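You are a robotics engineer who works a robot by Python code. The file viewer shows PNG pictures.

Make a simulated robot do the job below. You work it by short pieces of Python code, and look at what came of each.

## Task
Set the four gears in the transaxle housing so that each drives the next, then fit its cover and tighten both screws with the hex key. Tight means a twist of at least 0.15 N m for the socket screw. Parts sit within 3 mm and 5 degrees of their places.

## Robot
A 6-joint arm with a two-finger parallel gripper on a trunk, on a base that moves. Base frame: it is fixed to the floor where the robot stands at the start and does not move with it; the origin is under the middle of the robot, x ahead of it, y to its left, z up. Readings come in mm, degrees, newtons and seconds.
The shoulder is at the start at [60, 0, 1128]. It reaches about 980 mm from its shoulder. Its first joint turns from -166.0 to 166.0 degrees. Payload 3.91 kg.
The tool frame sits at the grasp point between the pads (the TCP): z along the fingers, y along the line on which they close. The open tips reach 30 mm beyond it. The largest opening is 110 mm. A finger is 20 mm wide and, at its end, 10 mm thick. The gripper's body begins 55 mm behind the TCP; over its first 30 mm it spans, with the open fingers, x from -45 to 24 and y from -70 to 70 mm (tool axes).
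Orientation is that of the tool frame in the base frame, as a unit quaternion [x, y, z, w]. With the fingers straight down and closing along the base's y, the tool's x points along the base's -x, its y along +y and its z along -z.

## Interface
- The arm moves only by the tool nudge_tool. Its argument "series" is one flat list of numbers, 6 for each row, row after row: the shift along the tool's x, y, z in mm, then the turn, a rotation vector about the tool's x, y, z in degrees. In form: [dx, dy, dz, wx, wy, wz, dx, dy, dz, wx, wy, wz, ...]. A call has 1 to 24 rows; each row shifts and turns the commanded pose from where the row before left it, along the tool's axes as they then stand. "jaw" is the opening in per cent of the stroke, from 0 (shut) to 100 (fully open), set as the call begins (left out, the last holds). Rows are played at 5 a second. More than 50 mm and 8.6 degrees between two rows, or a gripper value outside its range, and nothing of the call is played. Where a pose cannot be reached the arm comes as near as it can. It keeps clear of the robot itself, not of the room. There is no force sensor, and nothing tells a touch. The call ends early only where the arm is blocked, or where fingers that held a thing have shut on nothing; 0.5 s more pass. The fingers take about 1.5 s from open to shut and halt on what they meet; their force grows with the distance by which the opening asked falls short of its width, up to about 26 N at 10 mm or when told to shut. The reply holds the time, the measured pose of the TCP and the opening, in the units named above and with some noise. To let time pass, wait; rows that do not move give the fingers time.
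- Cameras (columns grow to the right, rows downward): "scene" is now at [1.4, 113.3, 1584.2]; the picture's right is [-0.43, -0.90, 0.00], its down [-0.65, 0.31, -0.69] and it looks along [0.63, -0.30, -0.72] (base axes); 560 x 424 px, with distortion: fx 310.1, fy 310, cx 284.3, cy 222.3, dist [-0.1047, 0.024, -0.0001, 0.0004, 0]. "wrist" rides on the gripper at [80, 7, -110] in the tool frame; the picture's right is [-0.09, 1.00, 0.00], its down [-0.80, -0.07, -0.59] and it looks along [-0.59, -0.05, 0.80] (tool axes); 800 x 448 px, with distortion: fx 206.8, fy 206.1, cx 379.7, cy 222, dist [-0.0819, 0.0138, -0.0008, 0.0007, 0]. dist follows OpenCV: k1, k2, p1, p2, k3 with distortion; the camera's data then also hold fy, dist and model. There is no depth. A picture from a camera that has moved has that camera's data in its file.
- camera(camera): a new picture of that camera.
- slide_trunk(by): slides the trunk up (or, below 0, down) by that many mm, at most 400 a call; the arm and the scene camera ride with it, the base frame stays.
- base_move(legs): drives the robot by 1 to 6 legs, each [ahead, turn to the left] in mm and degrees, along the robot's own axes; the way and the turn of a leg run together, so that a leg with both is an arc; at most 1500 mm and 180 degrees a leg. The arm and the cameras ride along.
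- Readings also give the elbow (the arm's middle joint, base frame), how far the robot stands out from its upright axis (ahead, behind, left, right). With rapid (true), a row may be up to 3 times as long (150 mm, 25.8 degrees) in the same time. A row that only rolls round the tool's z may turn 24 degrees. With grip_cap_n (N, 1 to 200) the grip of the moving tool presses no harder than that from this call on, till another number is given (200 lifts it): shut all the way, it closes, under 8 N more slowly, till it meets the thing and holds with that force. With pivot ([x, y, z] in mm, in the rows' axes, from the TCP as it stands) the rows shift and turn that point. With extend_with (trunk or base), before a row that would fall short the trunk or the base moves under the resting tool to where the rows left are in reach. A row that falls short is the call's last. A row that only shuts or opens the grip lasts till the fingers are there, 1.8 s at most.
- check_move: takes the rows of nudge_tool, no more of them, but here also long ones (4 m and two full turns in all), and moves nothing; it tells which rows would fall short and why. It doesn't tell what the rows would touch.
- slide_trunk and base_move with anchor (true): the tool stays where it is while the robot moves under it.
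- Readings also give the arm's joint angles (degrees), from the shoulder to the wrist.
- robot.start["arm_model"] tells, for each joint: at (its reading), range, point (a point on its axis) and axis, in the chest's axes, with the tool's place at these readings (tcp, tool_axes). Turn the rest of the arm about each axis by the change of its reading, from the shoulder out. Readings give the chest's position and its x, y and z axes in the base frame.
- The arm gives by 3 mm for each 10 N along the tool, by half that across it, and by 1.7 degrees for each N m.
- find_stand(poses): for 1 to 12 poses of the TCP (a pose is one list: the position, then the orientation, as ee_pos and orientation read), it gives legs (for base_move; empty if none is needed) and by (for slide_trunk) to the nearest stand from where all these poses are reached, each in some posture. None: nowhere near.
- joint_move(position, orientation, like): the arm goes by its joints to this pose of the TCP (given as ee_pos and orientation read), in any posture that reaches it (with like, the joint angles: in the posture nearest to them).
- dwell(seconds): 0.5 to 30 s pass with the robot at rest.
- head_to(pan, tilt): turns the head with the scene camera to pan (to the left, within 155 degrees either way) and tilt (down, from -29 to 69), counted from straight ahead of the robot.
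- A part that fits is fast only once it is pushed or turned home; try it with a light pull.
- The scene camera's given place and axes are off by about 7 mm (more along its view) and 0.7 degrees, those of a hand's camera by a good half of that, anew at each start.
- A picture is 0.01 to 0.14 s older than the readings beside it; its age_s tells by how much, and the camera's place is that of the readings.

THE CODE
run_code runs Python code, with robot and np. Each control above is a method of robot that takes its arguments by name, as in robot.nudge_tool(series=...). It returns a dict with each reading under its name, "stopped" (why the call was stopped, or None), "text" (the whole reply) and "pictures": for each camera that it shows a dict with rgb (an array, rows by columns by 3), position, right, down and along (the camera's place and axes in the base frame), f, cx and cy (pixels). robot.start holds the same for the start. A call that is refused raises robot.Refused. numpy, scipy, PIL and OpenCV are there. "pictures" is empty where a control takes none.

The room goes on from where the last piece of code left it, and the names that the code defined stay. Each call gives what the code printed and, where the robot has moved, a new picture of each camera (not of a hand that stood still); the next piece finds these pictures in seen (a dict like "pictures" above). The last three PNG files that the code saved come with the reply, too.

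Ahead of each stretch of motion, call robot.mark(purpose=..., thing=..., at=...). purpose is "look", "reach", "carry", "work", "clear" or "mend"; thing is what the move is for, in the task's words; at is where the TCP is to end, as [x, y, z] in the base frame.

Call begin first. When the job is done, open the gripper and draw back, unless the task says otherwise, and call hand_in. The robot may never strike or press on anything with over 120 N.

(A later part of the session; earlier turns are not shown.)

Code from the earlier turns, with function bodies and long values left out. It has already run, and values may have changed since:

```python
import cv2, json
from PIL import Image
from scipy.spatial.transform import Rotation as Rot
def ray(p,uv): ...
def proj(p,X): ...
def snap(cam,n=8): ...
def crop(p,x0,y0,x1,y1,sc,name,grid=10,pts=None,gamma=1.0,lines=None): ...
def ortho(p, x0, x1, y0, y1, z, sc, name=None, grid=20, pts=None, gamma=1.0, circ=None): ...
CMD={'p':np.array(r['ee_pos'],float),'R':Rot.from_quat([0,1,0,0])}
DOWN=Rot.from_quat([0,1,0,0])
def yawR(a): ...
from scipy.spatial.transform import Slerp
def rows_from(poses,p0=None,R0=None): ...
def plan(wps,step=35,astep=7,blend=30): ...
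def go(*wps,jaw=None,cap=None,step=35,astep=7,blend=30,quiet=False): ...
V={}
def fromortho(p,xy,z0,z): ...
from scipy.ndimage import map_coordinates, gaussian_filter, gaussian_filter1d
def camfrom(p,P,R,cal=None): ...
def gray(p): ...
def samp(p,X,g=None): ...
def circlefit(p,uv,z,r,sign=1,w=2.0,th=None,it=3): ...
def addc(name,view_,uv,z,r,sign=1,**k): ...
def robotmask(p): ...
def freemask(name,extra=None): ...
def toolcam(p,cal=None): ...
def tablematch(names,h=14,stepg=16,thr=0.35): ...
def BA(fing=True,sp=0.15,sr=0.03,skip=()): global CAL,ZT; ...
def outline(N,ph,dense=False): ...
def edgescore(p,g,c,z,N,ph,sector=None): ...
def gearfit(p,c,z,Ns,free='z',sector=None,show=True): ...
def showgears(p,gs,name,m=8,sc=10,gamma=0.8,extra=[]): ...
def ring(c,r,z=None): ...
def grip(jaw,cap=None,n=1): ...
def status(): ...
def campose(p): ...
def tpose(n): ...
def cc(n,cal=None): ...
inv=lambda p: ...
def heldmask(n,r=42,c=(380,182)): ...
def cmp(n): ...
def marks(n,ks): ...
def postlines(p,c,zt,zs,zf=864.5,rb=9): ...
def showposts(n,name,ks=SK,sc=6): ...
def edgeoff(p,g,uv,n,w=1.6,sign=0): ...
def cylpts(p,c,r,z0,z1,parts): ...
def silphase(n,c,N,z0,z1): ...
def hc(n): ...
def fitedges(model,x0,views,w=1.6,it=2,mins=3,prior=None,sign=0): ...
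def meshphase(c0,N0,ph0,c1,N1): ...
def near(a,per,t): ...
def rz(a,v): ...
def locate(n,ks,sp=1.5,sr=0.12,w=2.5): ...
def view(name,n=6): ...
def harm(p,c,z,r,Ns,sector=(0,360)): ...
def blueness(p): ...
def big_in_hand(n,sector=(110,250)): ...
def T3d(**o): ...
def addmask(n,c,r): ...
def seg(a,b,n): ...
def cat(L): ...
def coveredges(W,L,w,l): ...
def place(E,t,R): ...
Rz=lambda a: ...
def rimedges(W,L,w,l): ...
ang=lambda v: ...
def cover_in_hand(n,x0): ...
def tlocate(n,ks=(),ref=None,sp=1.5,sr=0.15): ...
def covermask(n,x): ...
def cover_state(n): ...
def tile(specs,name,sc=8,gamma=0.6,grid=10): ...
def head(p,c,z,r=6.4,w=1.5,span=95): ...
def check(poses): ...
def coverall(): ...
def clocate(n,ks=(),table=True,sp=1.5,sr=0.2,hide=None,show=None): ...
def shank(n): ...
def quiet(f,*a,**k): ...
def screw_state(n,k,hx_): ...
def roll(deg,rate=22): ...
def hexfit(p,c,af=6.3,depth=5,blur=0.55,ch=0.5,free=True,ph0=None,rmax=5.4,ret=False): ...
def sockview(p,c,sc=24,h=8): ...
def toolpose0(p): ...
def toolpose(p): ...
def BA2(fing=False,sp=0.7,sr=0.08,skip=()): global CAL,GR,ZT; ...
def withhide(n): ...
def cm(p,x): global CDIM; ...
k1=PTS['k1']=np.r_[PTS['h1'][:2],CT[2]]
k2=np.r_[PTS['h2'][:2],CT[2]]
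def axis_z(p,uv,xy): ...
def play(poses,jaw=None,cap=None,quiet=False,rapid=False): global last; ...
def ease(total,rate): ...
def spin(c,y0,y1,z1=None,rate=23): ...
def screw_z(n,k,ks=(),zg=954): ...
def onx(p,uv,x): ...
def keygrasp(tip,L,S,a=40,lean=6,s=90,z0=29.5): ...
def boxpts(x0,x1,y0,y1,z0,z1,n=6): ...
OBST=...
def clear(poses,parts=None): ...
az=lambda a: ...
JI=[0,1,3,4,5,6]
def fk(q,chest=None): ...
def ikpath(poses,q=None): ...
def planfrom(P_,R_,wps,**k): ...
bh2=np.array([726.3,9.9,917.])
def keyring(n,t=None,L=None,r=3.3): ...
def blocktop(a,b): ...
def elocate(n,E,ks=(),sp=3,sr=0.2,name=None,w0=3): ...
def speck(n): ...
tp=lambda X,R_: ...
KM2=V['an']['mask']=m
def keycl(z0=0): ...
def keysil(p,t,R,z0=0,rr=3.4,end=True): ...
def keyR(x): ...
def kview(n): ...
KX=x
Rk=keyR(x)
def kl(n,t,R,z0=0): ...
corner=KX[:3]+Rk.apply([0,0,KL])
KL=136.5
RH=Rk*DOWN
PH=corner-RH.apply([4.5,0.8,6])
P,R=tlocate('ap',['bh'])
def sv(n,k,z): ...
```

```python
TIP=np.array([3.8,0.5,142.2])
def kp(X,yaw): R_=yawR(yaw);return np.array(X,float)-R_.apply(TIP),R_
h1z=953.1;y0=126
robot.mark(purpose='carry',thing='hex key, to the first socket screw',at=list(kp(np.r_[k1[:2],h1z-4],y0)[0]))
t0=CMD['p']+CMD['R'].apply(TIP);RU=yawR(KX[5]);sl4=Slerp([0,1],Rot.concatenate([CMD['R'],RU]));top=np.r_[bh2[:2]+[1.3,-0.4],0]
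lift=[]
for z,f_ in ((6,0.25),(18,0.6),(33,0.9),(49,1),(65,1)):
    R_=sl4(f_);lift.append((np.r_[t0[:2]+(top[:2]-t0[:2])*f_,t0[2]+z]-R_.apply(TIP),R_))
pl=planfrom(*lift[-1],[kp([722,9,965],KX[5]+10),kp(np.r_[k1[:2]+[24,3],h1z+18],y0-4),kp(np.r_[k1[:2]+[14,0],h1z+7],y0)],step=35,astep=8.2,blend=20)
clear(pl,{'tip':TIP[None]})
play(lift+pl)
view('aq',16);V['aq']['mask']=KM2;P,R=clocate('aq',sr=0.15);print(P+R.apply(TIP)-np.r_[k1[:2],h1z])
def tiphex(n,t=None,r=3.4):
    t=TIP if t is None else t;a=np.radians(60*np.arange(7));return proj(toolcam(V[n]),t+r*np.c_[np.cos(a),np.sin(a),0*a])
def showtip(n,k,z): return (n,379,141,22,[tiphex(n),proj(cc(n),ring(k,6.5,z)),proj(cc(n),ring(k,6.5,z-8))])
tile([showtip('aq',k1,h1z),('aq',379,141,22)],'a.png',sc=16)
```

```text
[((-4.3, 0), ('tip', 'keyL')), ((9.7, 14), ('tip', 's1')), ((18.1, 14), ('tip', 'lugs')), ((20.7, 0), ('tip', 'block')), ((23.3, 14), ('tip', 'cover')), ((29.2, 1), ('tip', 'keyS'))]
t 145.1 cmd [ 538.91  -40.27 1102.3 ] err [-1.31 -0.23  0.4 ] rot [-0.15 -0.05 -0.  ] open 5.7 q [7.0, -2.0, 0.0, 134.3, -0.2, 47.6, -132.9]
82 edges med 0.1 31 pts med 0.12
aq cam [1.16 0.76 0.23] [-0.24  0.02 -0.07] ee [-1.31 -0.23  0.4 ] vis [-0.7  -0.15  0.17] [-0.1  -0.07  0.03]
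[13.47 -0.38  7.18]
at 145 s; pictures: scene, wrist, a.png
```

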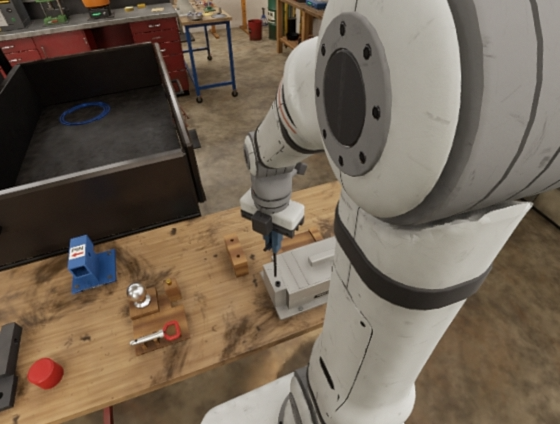

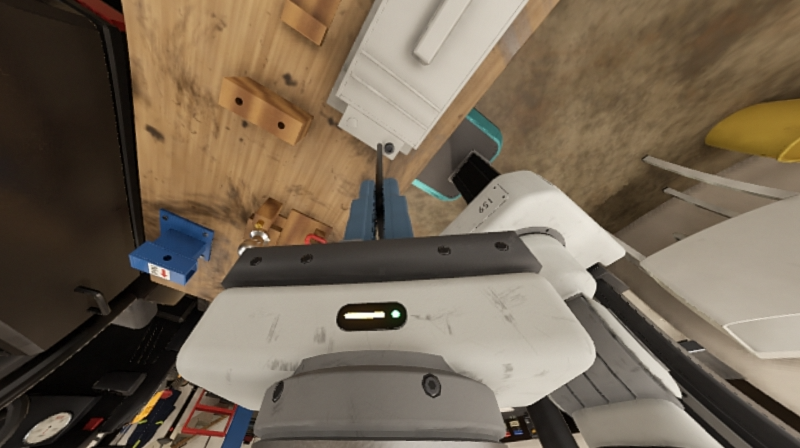

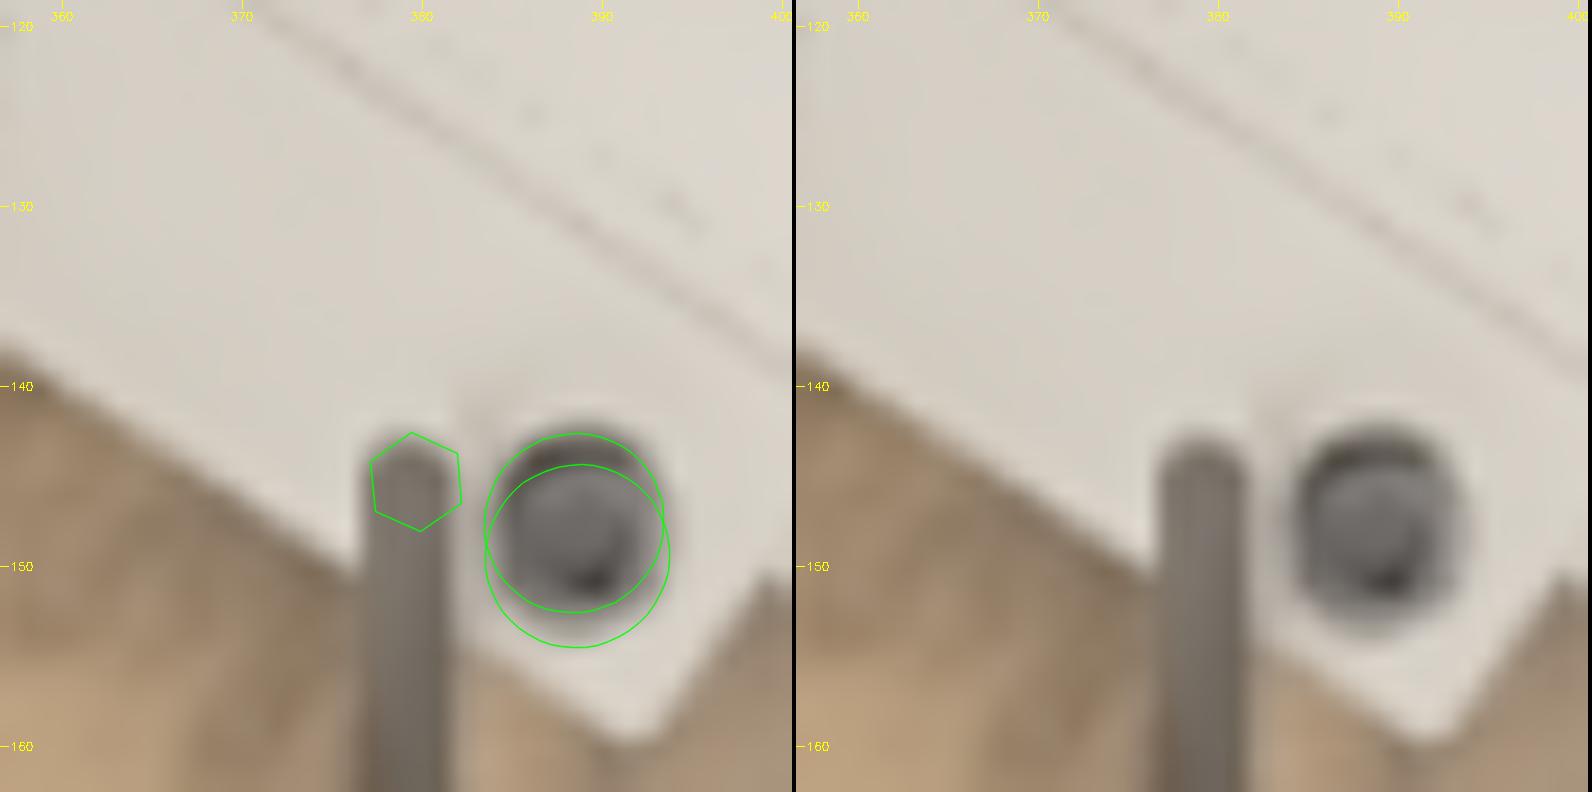

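```python
OBST.pop('keyL');OBST.pop('keyS')
def shankU(n,vs=(156,160,164,168,172,176)):
    g=gray(V[n]);o=[]
    for v in vs:
        us=np.arange(373,385,0.05);I=np.mean([map_coordinates(g,[np.full_like(us,v+j),us],order=3) for j in (-1,0,1)],0);G=np.gradient(I)
        a=us[:120][abs(G[:120]).argmax()];b=us[120:][abs(G[120:]).argmax()];p=toolcam(V[n]);d=ray(p,[((a+b)/2,v)])[0];X=p['position']+d*(TIP[0]-p['position'][0])/d[0];o.append(np.r_[X[1:],b-a])
    return np.array(o).T
print(shankU('aq',(146,148,156,160,164,168,172,176)))
TIP=np.array([4.0,-0.1,142.2]);A1=np.array([526.9,-44.05,h1z])
def tip_state(n,A_,N=10):
    view(n,N);V[n]['mask']=KM2;P,R=quiet(clocate,n,sr=0.15);d=P+R.apply(TIP)-A_
    print(n,'tip-socket',d,'tip lag',P+R.apply(TIP)-CMD['p']-CMD['R'].apply(TIP),'rot',np.degrees((R*CMD['R'].inv()).as_rotvec()),'open',last['opening']);return d
d=P+R.apply(TIP)-A1
go((CMD['p']-d+[0,0,2.5],),step=7)
d=tip_state('ar',A1)
tile([showtip('ar',A1,h1z),('ar',379,141,22)],'a.png',sc=16)
```

```text
[[ -0.22  -0.16   0.12   0.09  -0.11  -0.06   0.03   0.15]
 [139.42 131.17 102.26  89.89  78.66  68.35  58.87  50.13]
 [  5.05   4.95   5.15   5.3    6.1    6.3    6.3    6.6 ]]
t 146.3 cmd [ 525.    -40.49 1097.62] err [ 0.6  -0.71 -0.62] rot [-0.15 -0.05 -0.16] open 5.7 q [7.6, -3.3, 0.0, 136.7, -0.2, 46.5, -133.4]
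ar tip-socket [ 0.83 -1.17  2.15] tip lag [ 0.3  -1.55 -0.17] rot [-0.12 -0.1   0.02] open 5.7
at 146 s; pictures: scene, wrist, a.png
```

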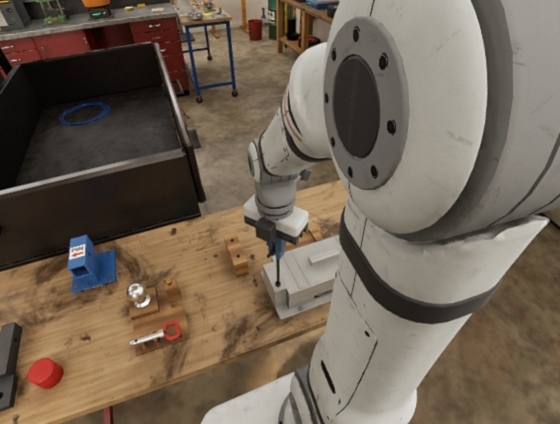

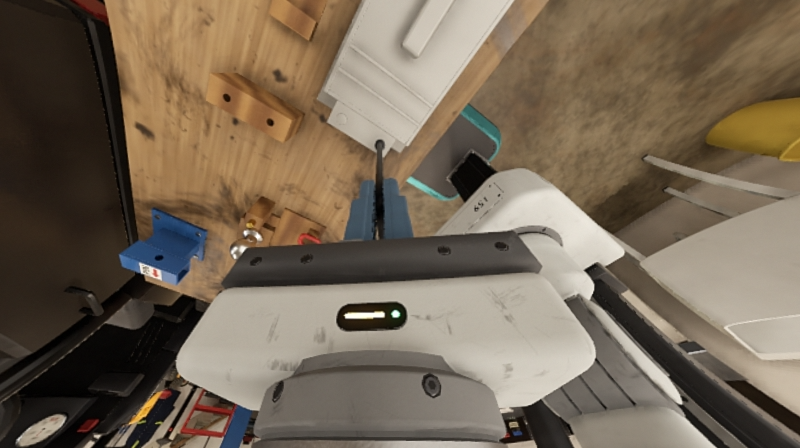

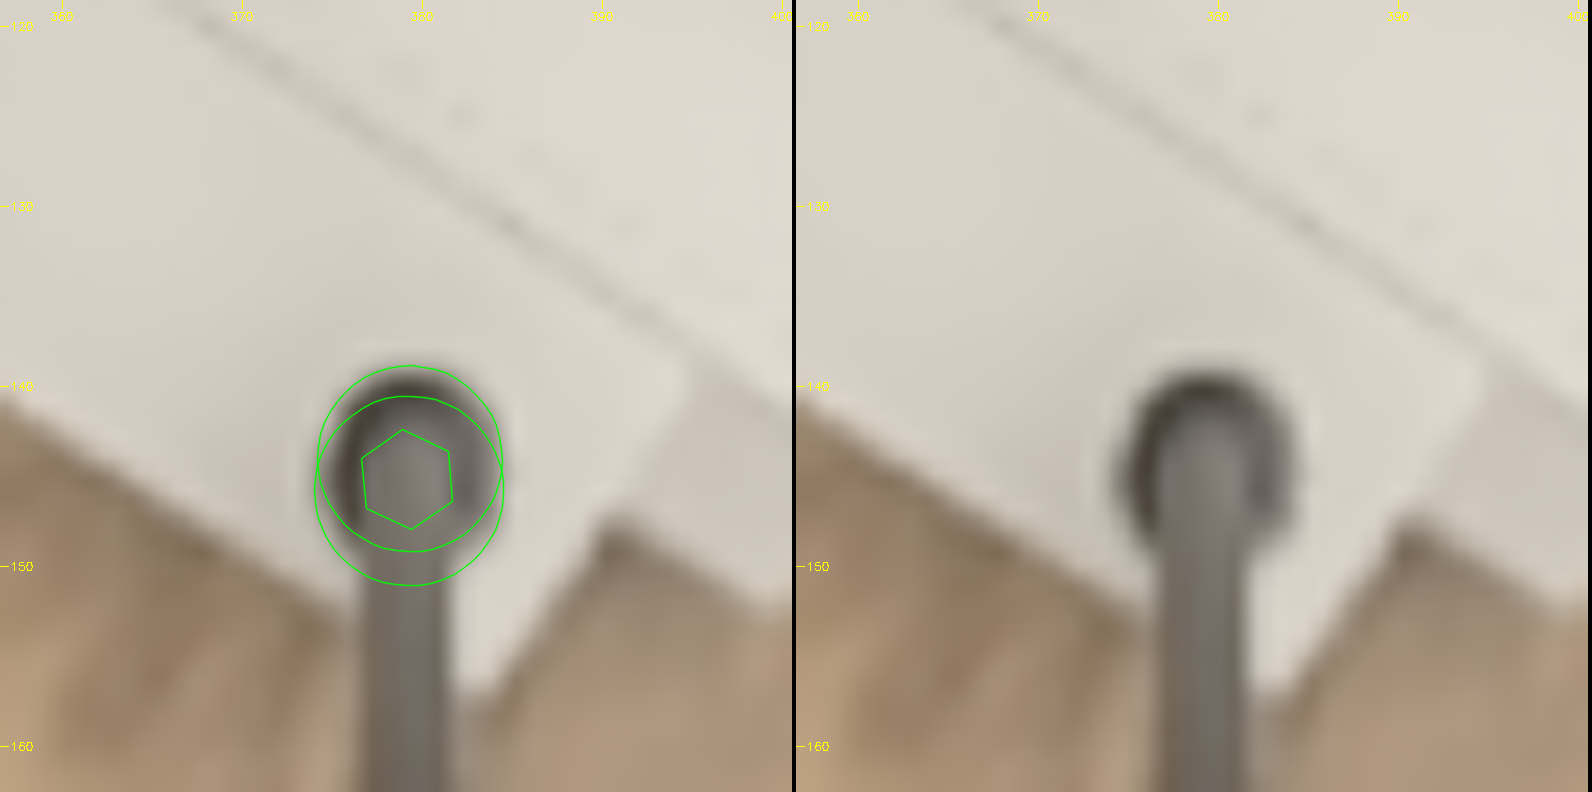

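```python
A1=np.array([526.8,-43.9,h1z]);d=d+[0.1,-0.15,0]
tc=CMD['p']+CMD['R'].apply(TIP)-d
robot.mark(purpose='work',thing='hex key into the first socket screw',at=list(kp(tc-[0,0,4.5],118)[0]))
play([kp(tc+[0,0,z],y) for z,y in ((1.7,125),(0.7,124),(-0.7,122.5),(-2,121),(-3.3,119),(-4.5,117))])
d=tip_state('as',A1)
tile([showtip('as',A1,h1z),('as',379,141,22)],'a.png',sc=16)
```

```text
t 147.7 cmd [ 524.6   -38.83 1090.97] err [-2.   -1.17  2.23] rot [-0.12 -0.2   0.33] open 5.7 q [7.2, -3.1, 0.0, 137.2, 0.0, 45.7, -124.6]
as tip-socket [-0.48  1.27 -2.54] tip lag [-0.18 -0.28  1.8 ] rot [-0.12 -0.28  0.77] open 5.7
at 148 s; pictures: scene, wrist, a.png
```

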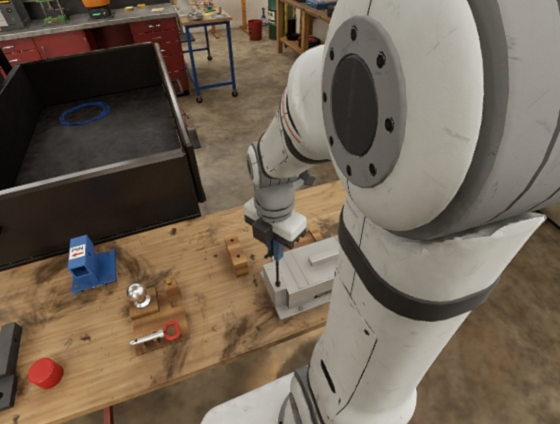

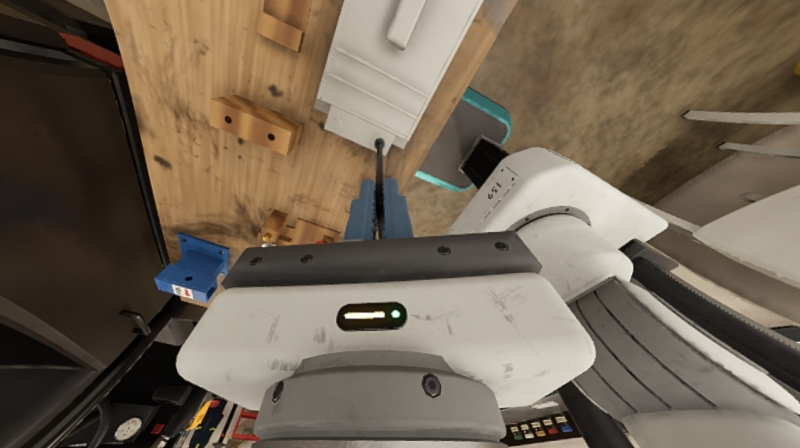

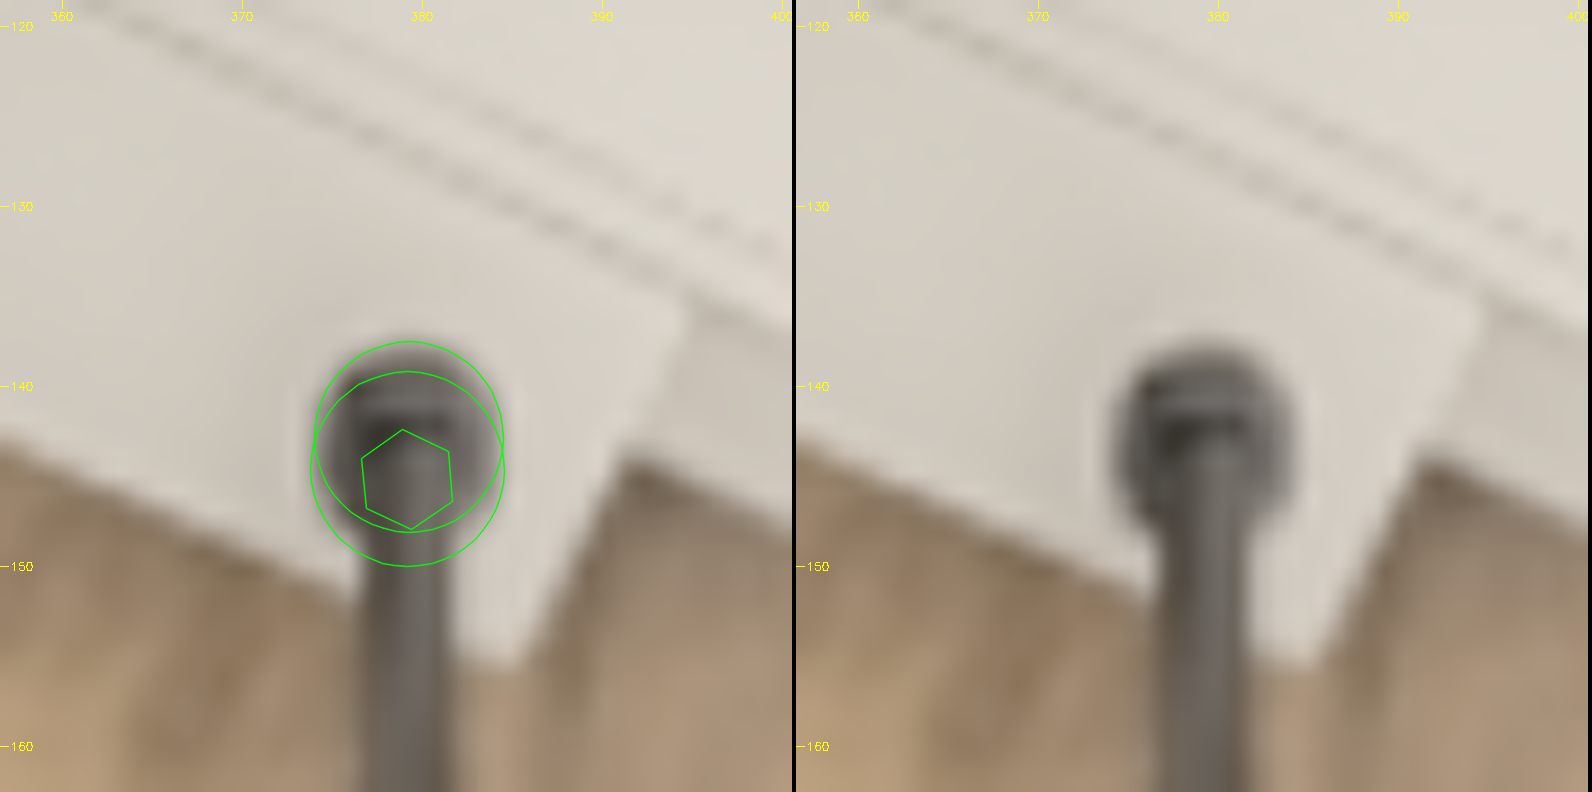

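```python
d=tip_state('at',A1,16);print(V['at']['age_s'])
tile([('aq',379,208,30),('ar',379,208,30),('at',379,208,30)],'a.png',sc=11,gamma=0.45)
SC=snap('scene',16);u=proj(SC,A1+[0,0,70])[0].astype(int);crop(SC,u[0]-30,u[1]-45,u[0]+30,u[1]+40,11,'b.png')
for n in ('aq','ar','at'): print(np.round(gray(V[n])[136:150,378:381].mean(1)))
```

```text
at tip-socket [-0.47  1.28 -2.52] tip lag [-0.18 -0.27  1.82] rot [-0.12 -0.27  0.77] open 5.7
0.093
[180. 179. 178. 178. 179. 180. 169. 117.  75.  67.  68.  69.  69.  68.]
[172. 174. 168. 114.  36.  36.  52.  64.  71.  71.  70.  69.  67.  66.]
[172. 156. 101.  60.  52.  56.  29.  34.  46.  48.  48.  48.  48.  48.]
at 148 s; pictures: a.png, b.png
```

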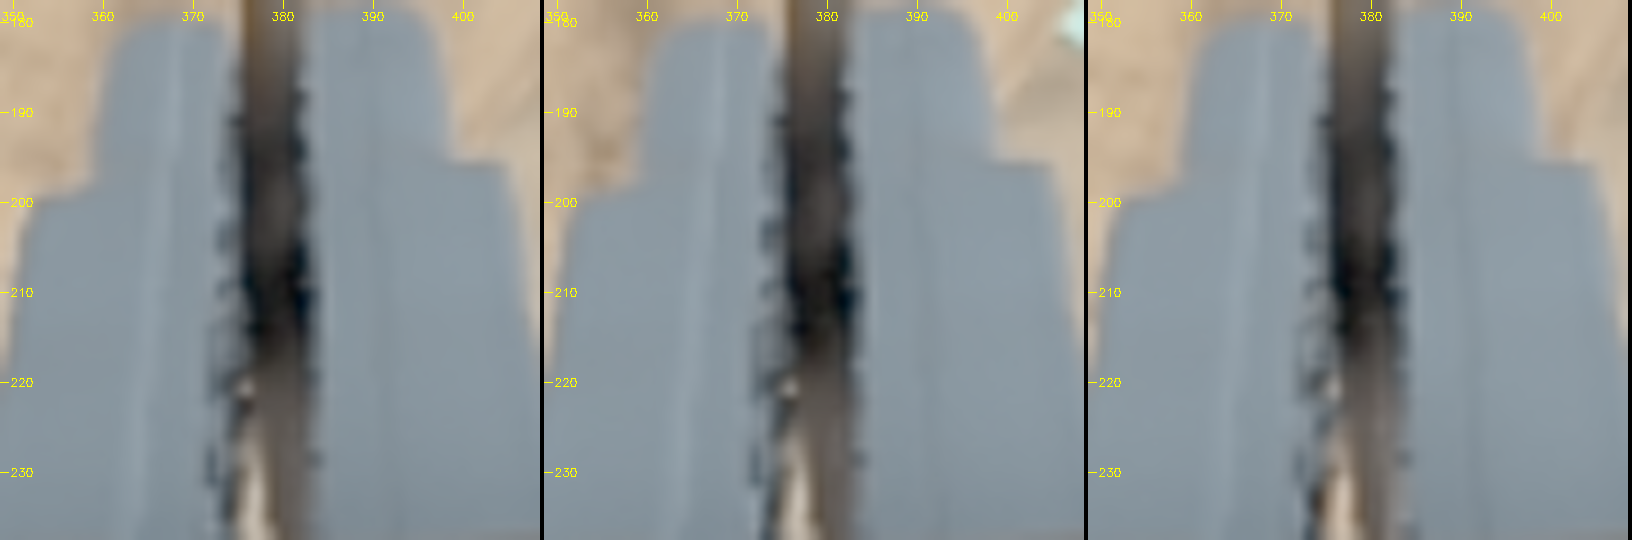

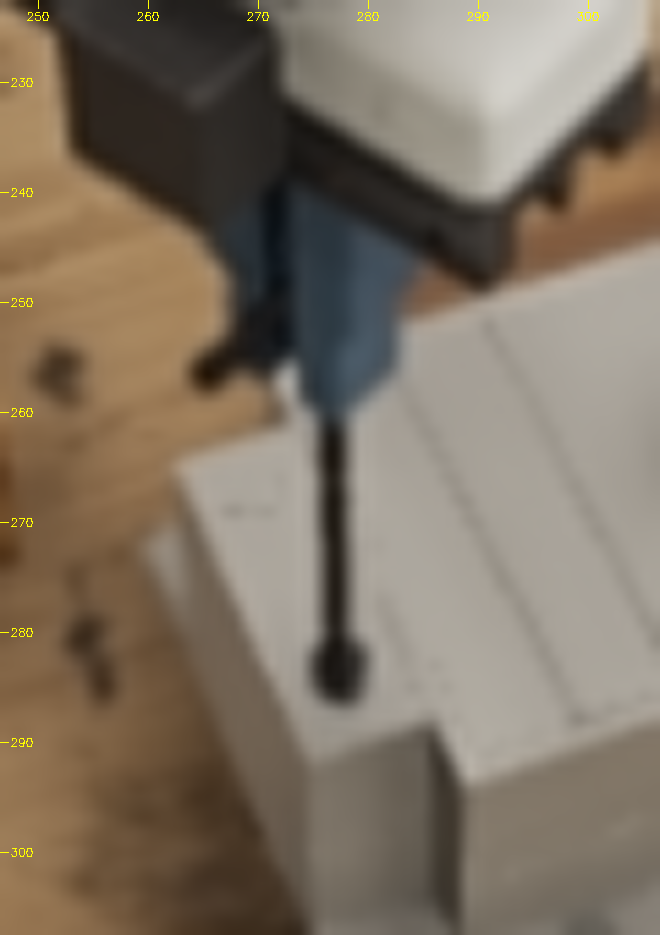

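```python
TIP=np.array([4.6,-0.1,142.2])
def kspin(c,y0,y1,rate=22,early=0.25):
    c0=CMD['p']+CMD['R'].apply(TIP);c=np.array(c,float)
    return [kp(c0+(c-c0)*(0.6*min(1,t/early)+0.4*t),y0+(y1-y0)*t) for t in ease(y1-y0,rate)]
tc=A1+[0.2,0.3,0]
robot.mark(purpose='work',thing='first socket screw, turned with the hex key',at=list(kp(tc-[0,0,6.5],-172)[0]))
play(kspin(tc-[0,0,6.7],117,-172),rapid=True)
d=tip_state('au',A1)
tile([showtip('au',A1,h1z-1),('au',379,141,22),('au',379,208,30)],'a.png',sc=12)
```

```text
t 151.1 cmd [ 522.46  -44.34 1088.6 ] err [-1.16 -0.96  3.7 ] rot [-0.32 -0.37  0.15] open 5.7 q [8.0, -3.2, 0.0, 137.5, -0.4, 45.2, 164.1]
au tip-socket [ 0.68  0.58 -2.68] tip lag [0.48 0.28 4.02] rot [-0.32 -0.54  0.74] open 5.7
at 151 s; pictures: scene, wrist, a.png
```

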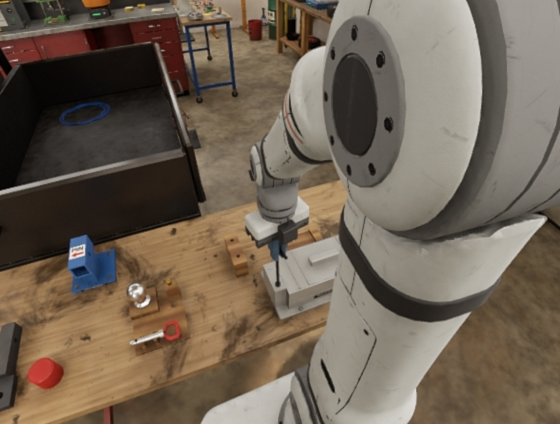

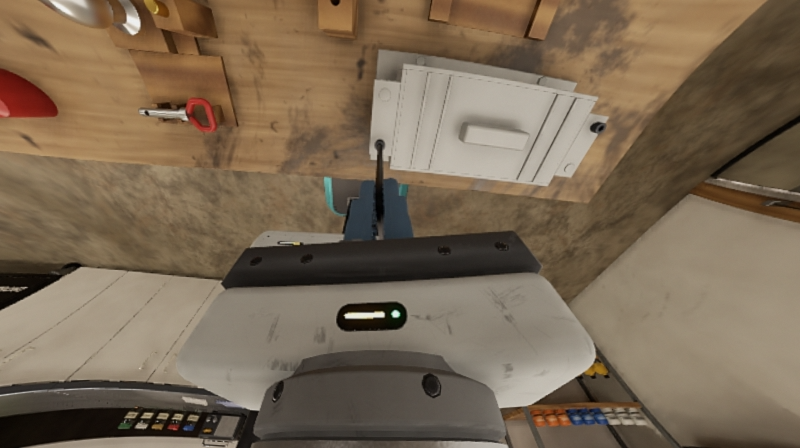

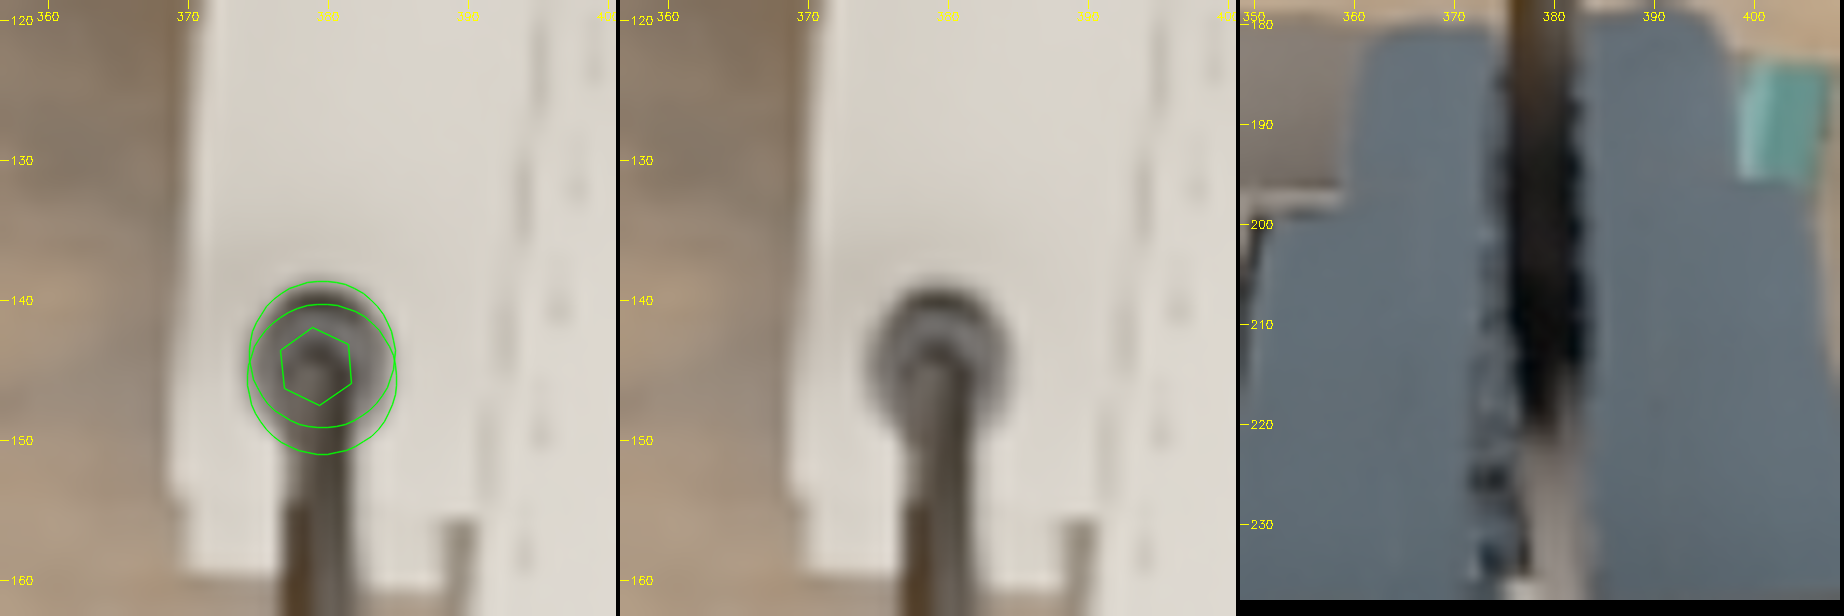

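```python
SC_at=SC;SC_au=snap('scene',40)
def edge_v(p,u0,u1,v0,v1):
    g=gray(p);vs=np.arange(v0,v1,0.02);I=np.mean([map_coordinates(g,[vs,np.full_like(vs,u)],order=3) for u in np.linspace(u0,u1,5)],0)
    mid=(I[:25].mean()+I[-25:].mean())/2;return vs[np.argmin(abs(I-mid))]
for p in (SC_at,SC_au): print(edge_v(p,276.5,278,283.5,289.5),edge_v(p,278,282,287.8,293),np.round(gray(p)[280:294,277]))
print(proj(SC_au,[A1,A1-[0,0,1]]))
tile([(SC_at,275,270,25),(SC_au,275,270,25)],'a.png',sc=14,gamma=0.7)
for n in ('ar','at','au'): print(n,fk(np.array(V[n]['j'])[JI])[0],V[n]['ee'],campose(V[n])[0],tpose(n)[0])
```

```text
286.3799999999974 289.75999999999823 [ 36.  24.  23.  25.  26.  28.  62. 125. 146. 146. 146. 132. 114. 110.]
286.49999999999727 289.73999999999825 [ 43.  33.  22.  24.  30.  32.  55. 121. 149. 151. 146. 130. 115. 112.]
[[278.06 285.42]
 [278.07 285.65]]
ar [ 525.02  -42.34 1097.2 ] [ 525.6  -41.2 1097. ] [ 525.09  -41.14 1096.87] [ 525.05  -41.74 1097.44]
at [ 524.34  -39.54 1093.56] [ 522.6  -40.  1093.2] [ 524.15  -38.6  1094.61] [ 523.69  -38.83 1092.76]
au [ 523.21  -44.78 1092.58] [ 521.3  -45.3 1092.3] [ 522.28  -43.49 1092.53] [ 521.61  -43.34 1092.57]
at 151 s; pictures: a.png
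```

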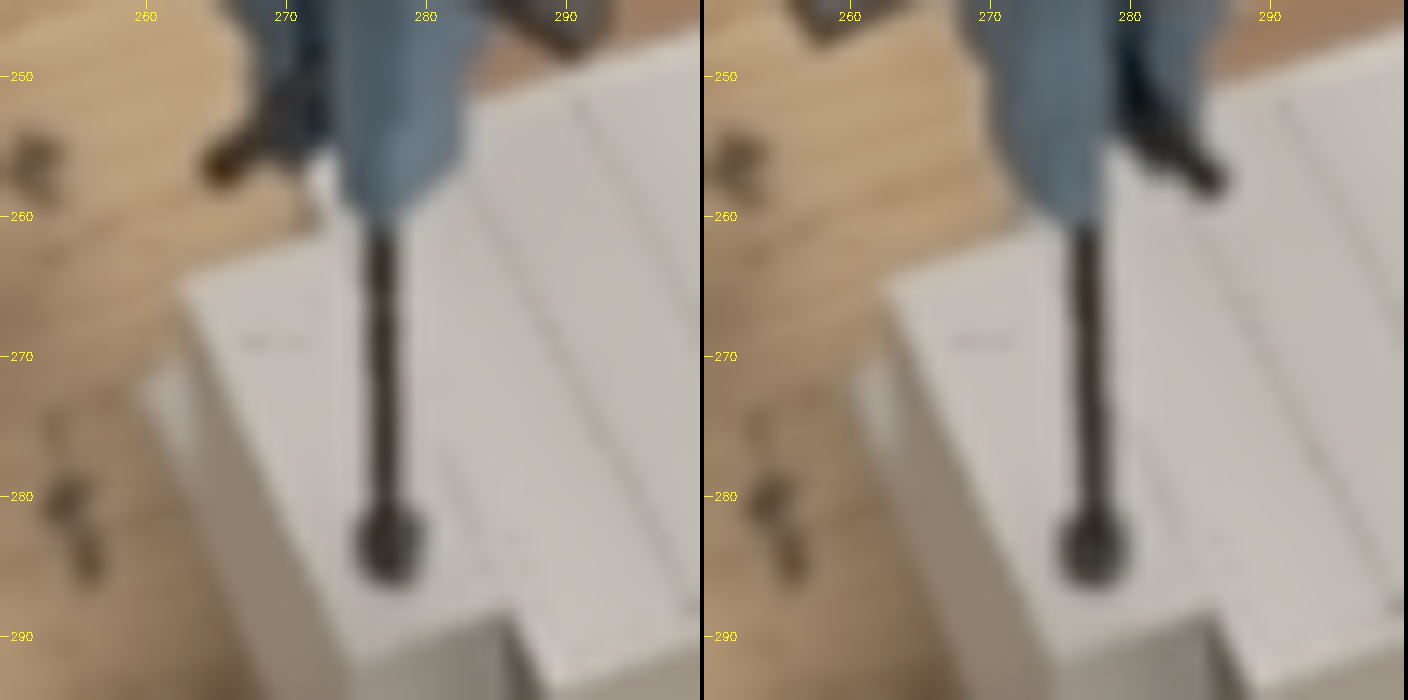

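```python
def kreturn(tc,y0,y1,hov=2.3):
    c0=CMD['p']+CMD['R'].apply(TIP)
    ps=[kp(np.r_[c0[:2],tc[2]-3],y0+3),kp(np.r_[c0[:2],tc[2]+1.5],y0+4),kp(np.r_[c0[:2],tc[2]+5],y0+6)]
    for t in ease(y1-y0-6,23): ps.append(kp(np.r_[c0[:2]+(tc[:2]-c0[:2])*t,tc[2]+5.5+(hov-5.5)*max(0,(t-0.6)/0.4)],y0+6+(y1-y0-6)*t))
    return ps+[ps[-1]]
def kinsert(tc,y,sweep=4,depth=4.8):
    ps=[kp(tc+[0,0,z],y+sweep*f_) for z,f_ in ((1.6,0.8),(0.6,0.5),(-0.8,0.1),(-2.2,-0.3),(-3.6,-0.7),(-depth,-1))];return ps+[ps[-1]]
A1[2]-=1.0
play(kreturn(A1+[0.2,0.3,0],-172,136),rapid=True)
d=tip_state('av',A1)
tile([showtip('av',A1,A1[2]),('av',379,141,22),('av',379,208,30)],'a.png',sc=12)
```

```text
t 155.3 cmd [ 523.62  -40.48 1096.6 ] err [-0.12  0.78 -1.4 ] rot [-0.06  0.15 -0.05] open 5.7 q [7.3, -3.2, 0.0, 136.9, -0.1, 46.5, -143.1]
av tip-socket [0.03 1.12 1.55] tip lag [-0.17  0.82 -0.75] rot [-0.03  0.15 -0.05] open 5.7
at 155 s; pictures: scene, wrist, a.png
```

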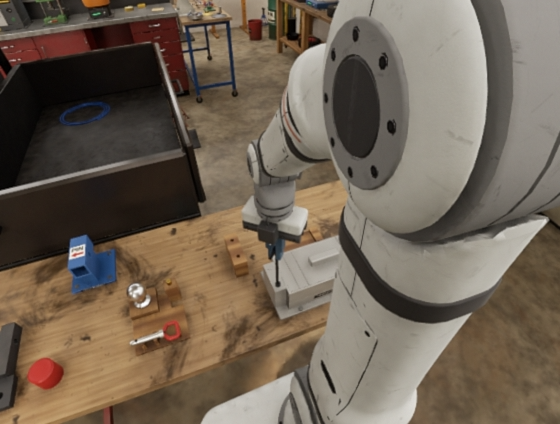

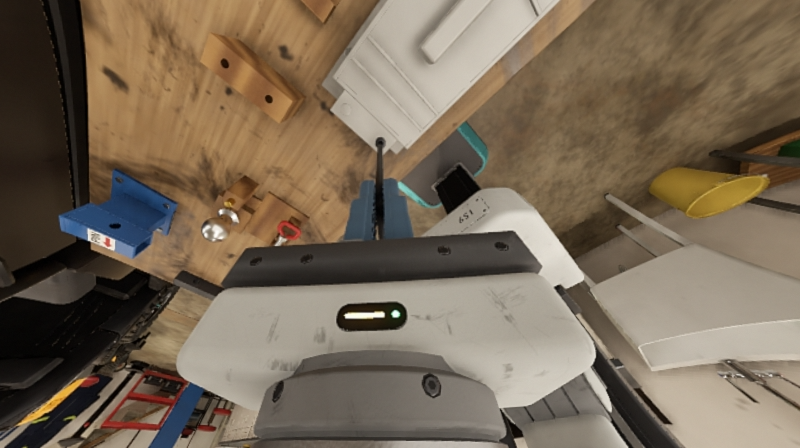

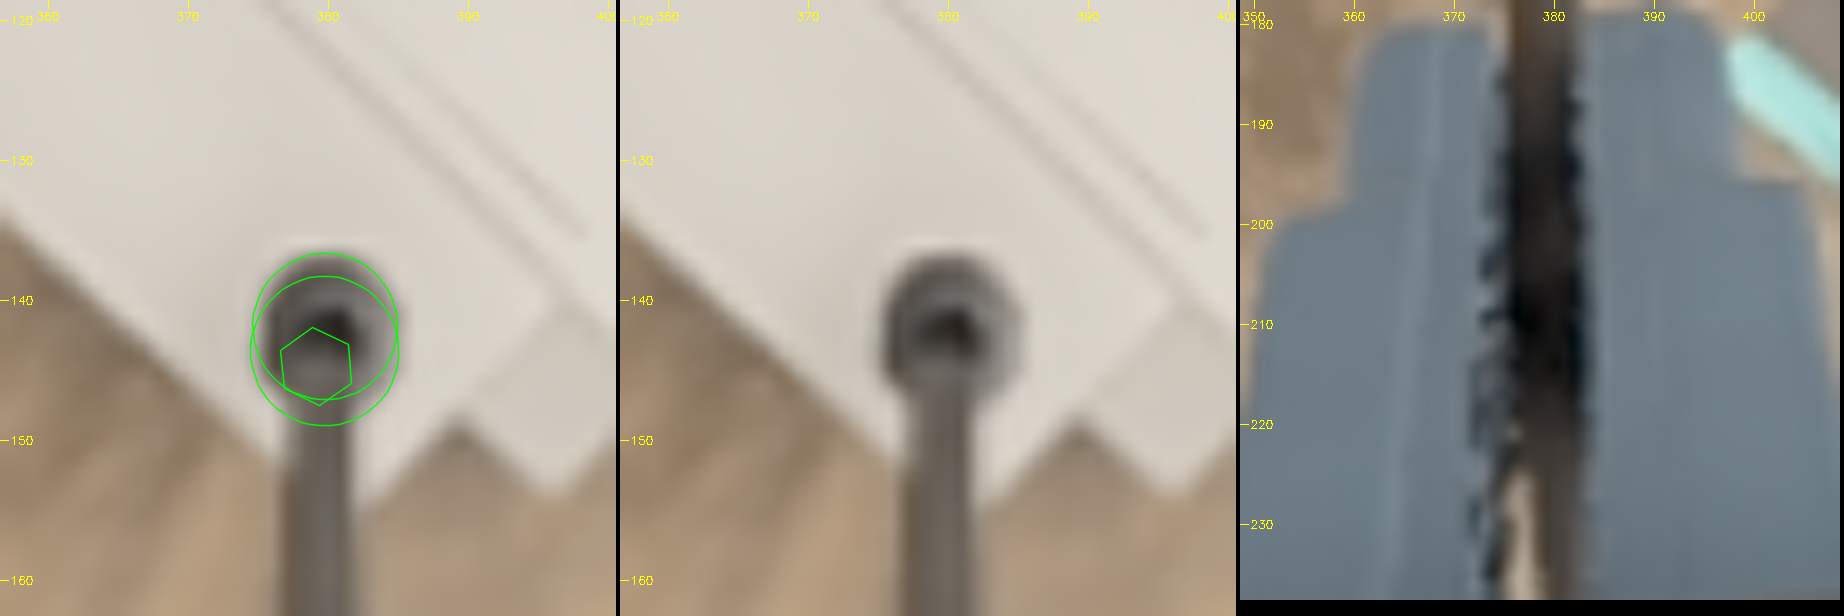

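```python
TIP=np.array([3.7,-0.1,142.2]);P,R=tpose('av');d=P+R.apply(TIP)-A1;print(d)
tc=CMD['p']+CMD['R'].apply(TIP)-d
play(kinsert(tc,132))
d=tip_state('aw',A1);print(fk(np.array(last['joint angles'])[JI])[0])
tile([showtip('aw',A1,A1[2]),('aw',379,141,22),('aw',379,208,30)],'a.png',sc=12)
```

```text
[-0.62  1.75  1.55]
t 156.8 cmd [ 524.61  -41.87 1090.25] err [-1.61 -0.03  2.25] rot [-0.1   0.05  0.41] open 5.7 q [7.7, -2.7, 0.0, 137.0, -0.1, 45.8, -135.9]
aw tip-socket [-0.59 -0.71 -1.66] tip lag [-0.76  0.11  2.39] rot [-0.01  0.11  0.43] open 5.7
[ 524.87  -42.6  1092.42]
at 157 s; pictures: scene, wrist, a.png
```

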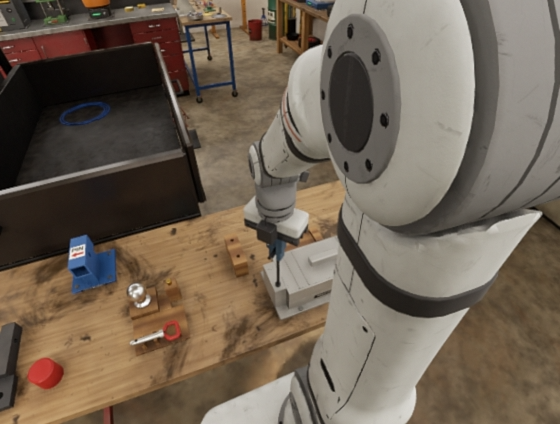

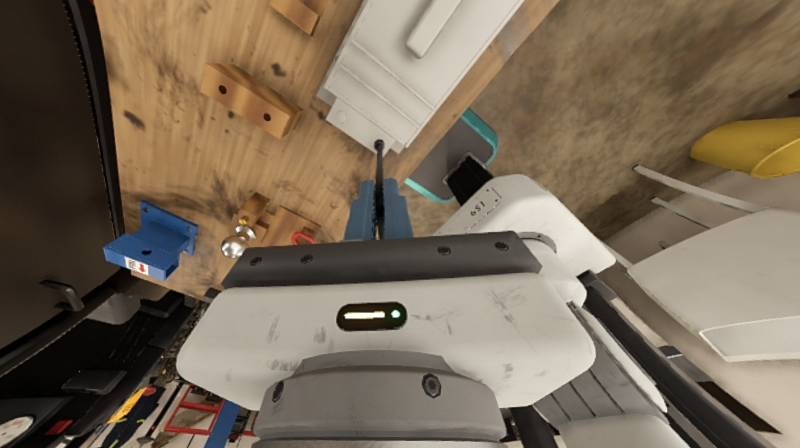

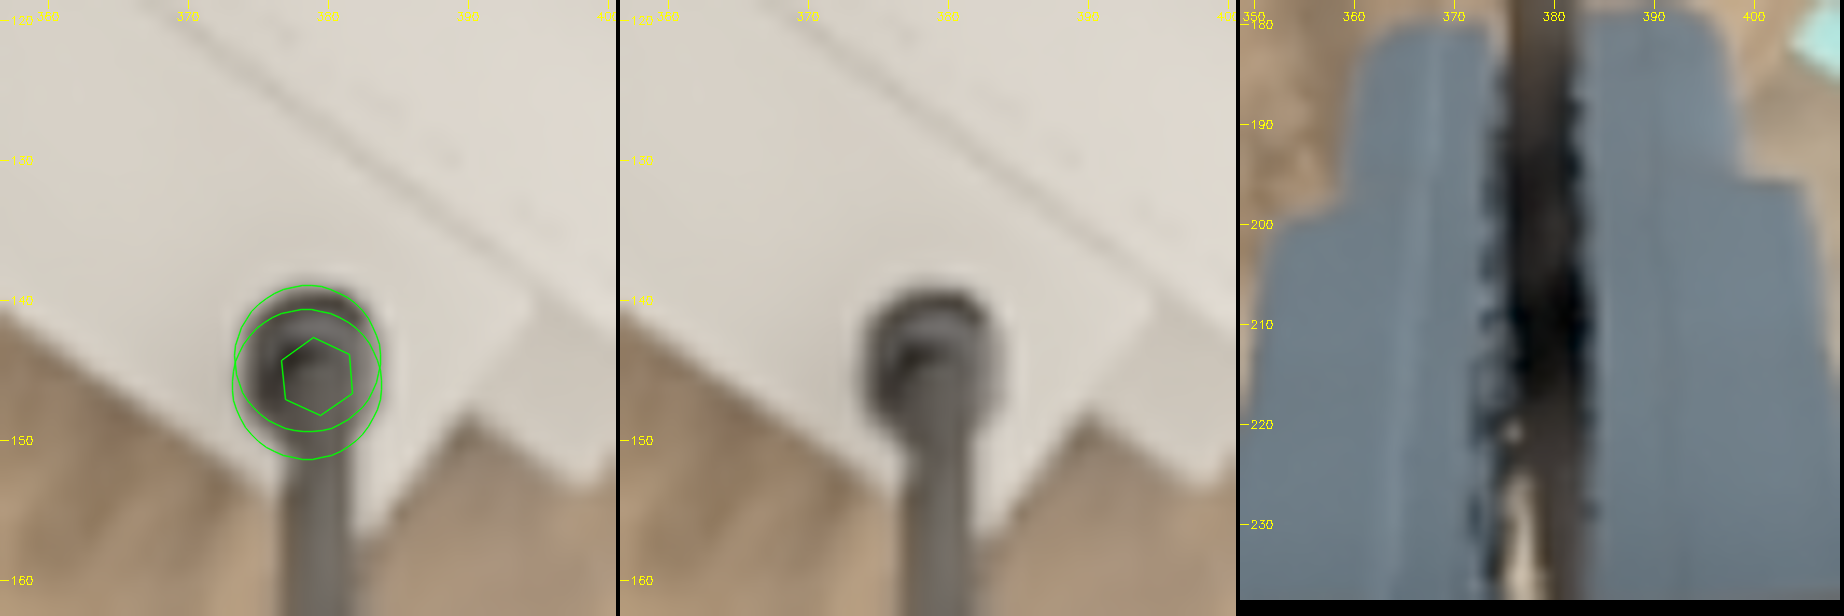

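```python
SC_aw=snap('scene',30)
def scm(p): print('scene edge',round(edge_v(p,276.5,278,283.5,289.5)-edge_v(p,278,282,287.8,293),2),np.round(gray(p)[279:289,276:279].mean(1)))
for p in (SC_at,SC_au,SC_aw): scm(p)
play(kspin(A1+[0.3,0,-5.3],128,-172)+[kp(A1+[0.3,0,-5.3],-172)],rapid=True)
d=tip_state('ax',A1);print(fk(np.array(last['joint angles'])[JI])[0])
SC_ax=snap('scene',30);scm(SC_ax)
tile([('au',379,141,22),('ax',379,141,22),('au',379,208,30),('ax',379,208,30)],'a.png',sc=9)
tile([(SC_at,275,270,25),(SC_aw,275,270,25),(SC_au,275,270,25),(SC_ax,275,270,25)],'b.png',sc=9,gamma=0.7)
```

```text
scene edge -3.38 [ 66.  67.  47.  34.  30.  32.  39.  71. 128. 146.]
scene edge -3.24 [ 68.  70.  53.  34.  28.  33.  38.  64. 125. 150.]
scene edge -3.2 [ 72.  70.  57.  37.  30.  33.  40.  64. 123. 150.]
t 160.4 cmd [ 523.45  -44.51 1089.  ] err [-1.05  0.71  2.5 ] rot [-0.22 -0.13  0.38] open 5.7 q [8.0, -2.8, 0.0, 137.3, -0.4, 45.4, 164.0]
ax tip-socket [ 0.59  0.17 -2.8 ] tip lag [0.29 0.17 2.5 ] rot [-0.34 -0.32  1.03] open 5.7
[ 523.76  -44.87 1091.44]
scene edge -2.98 [ 75.  73.  61.  41.  27.  34.  40.  53. 109. 151.]
at 160 s; pictures: scene, wrist, a.png, b.png
```

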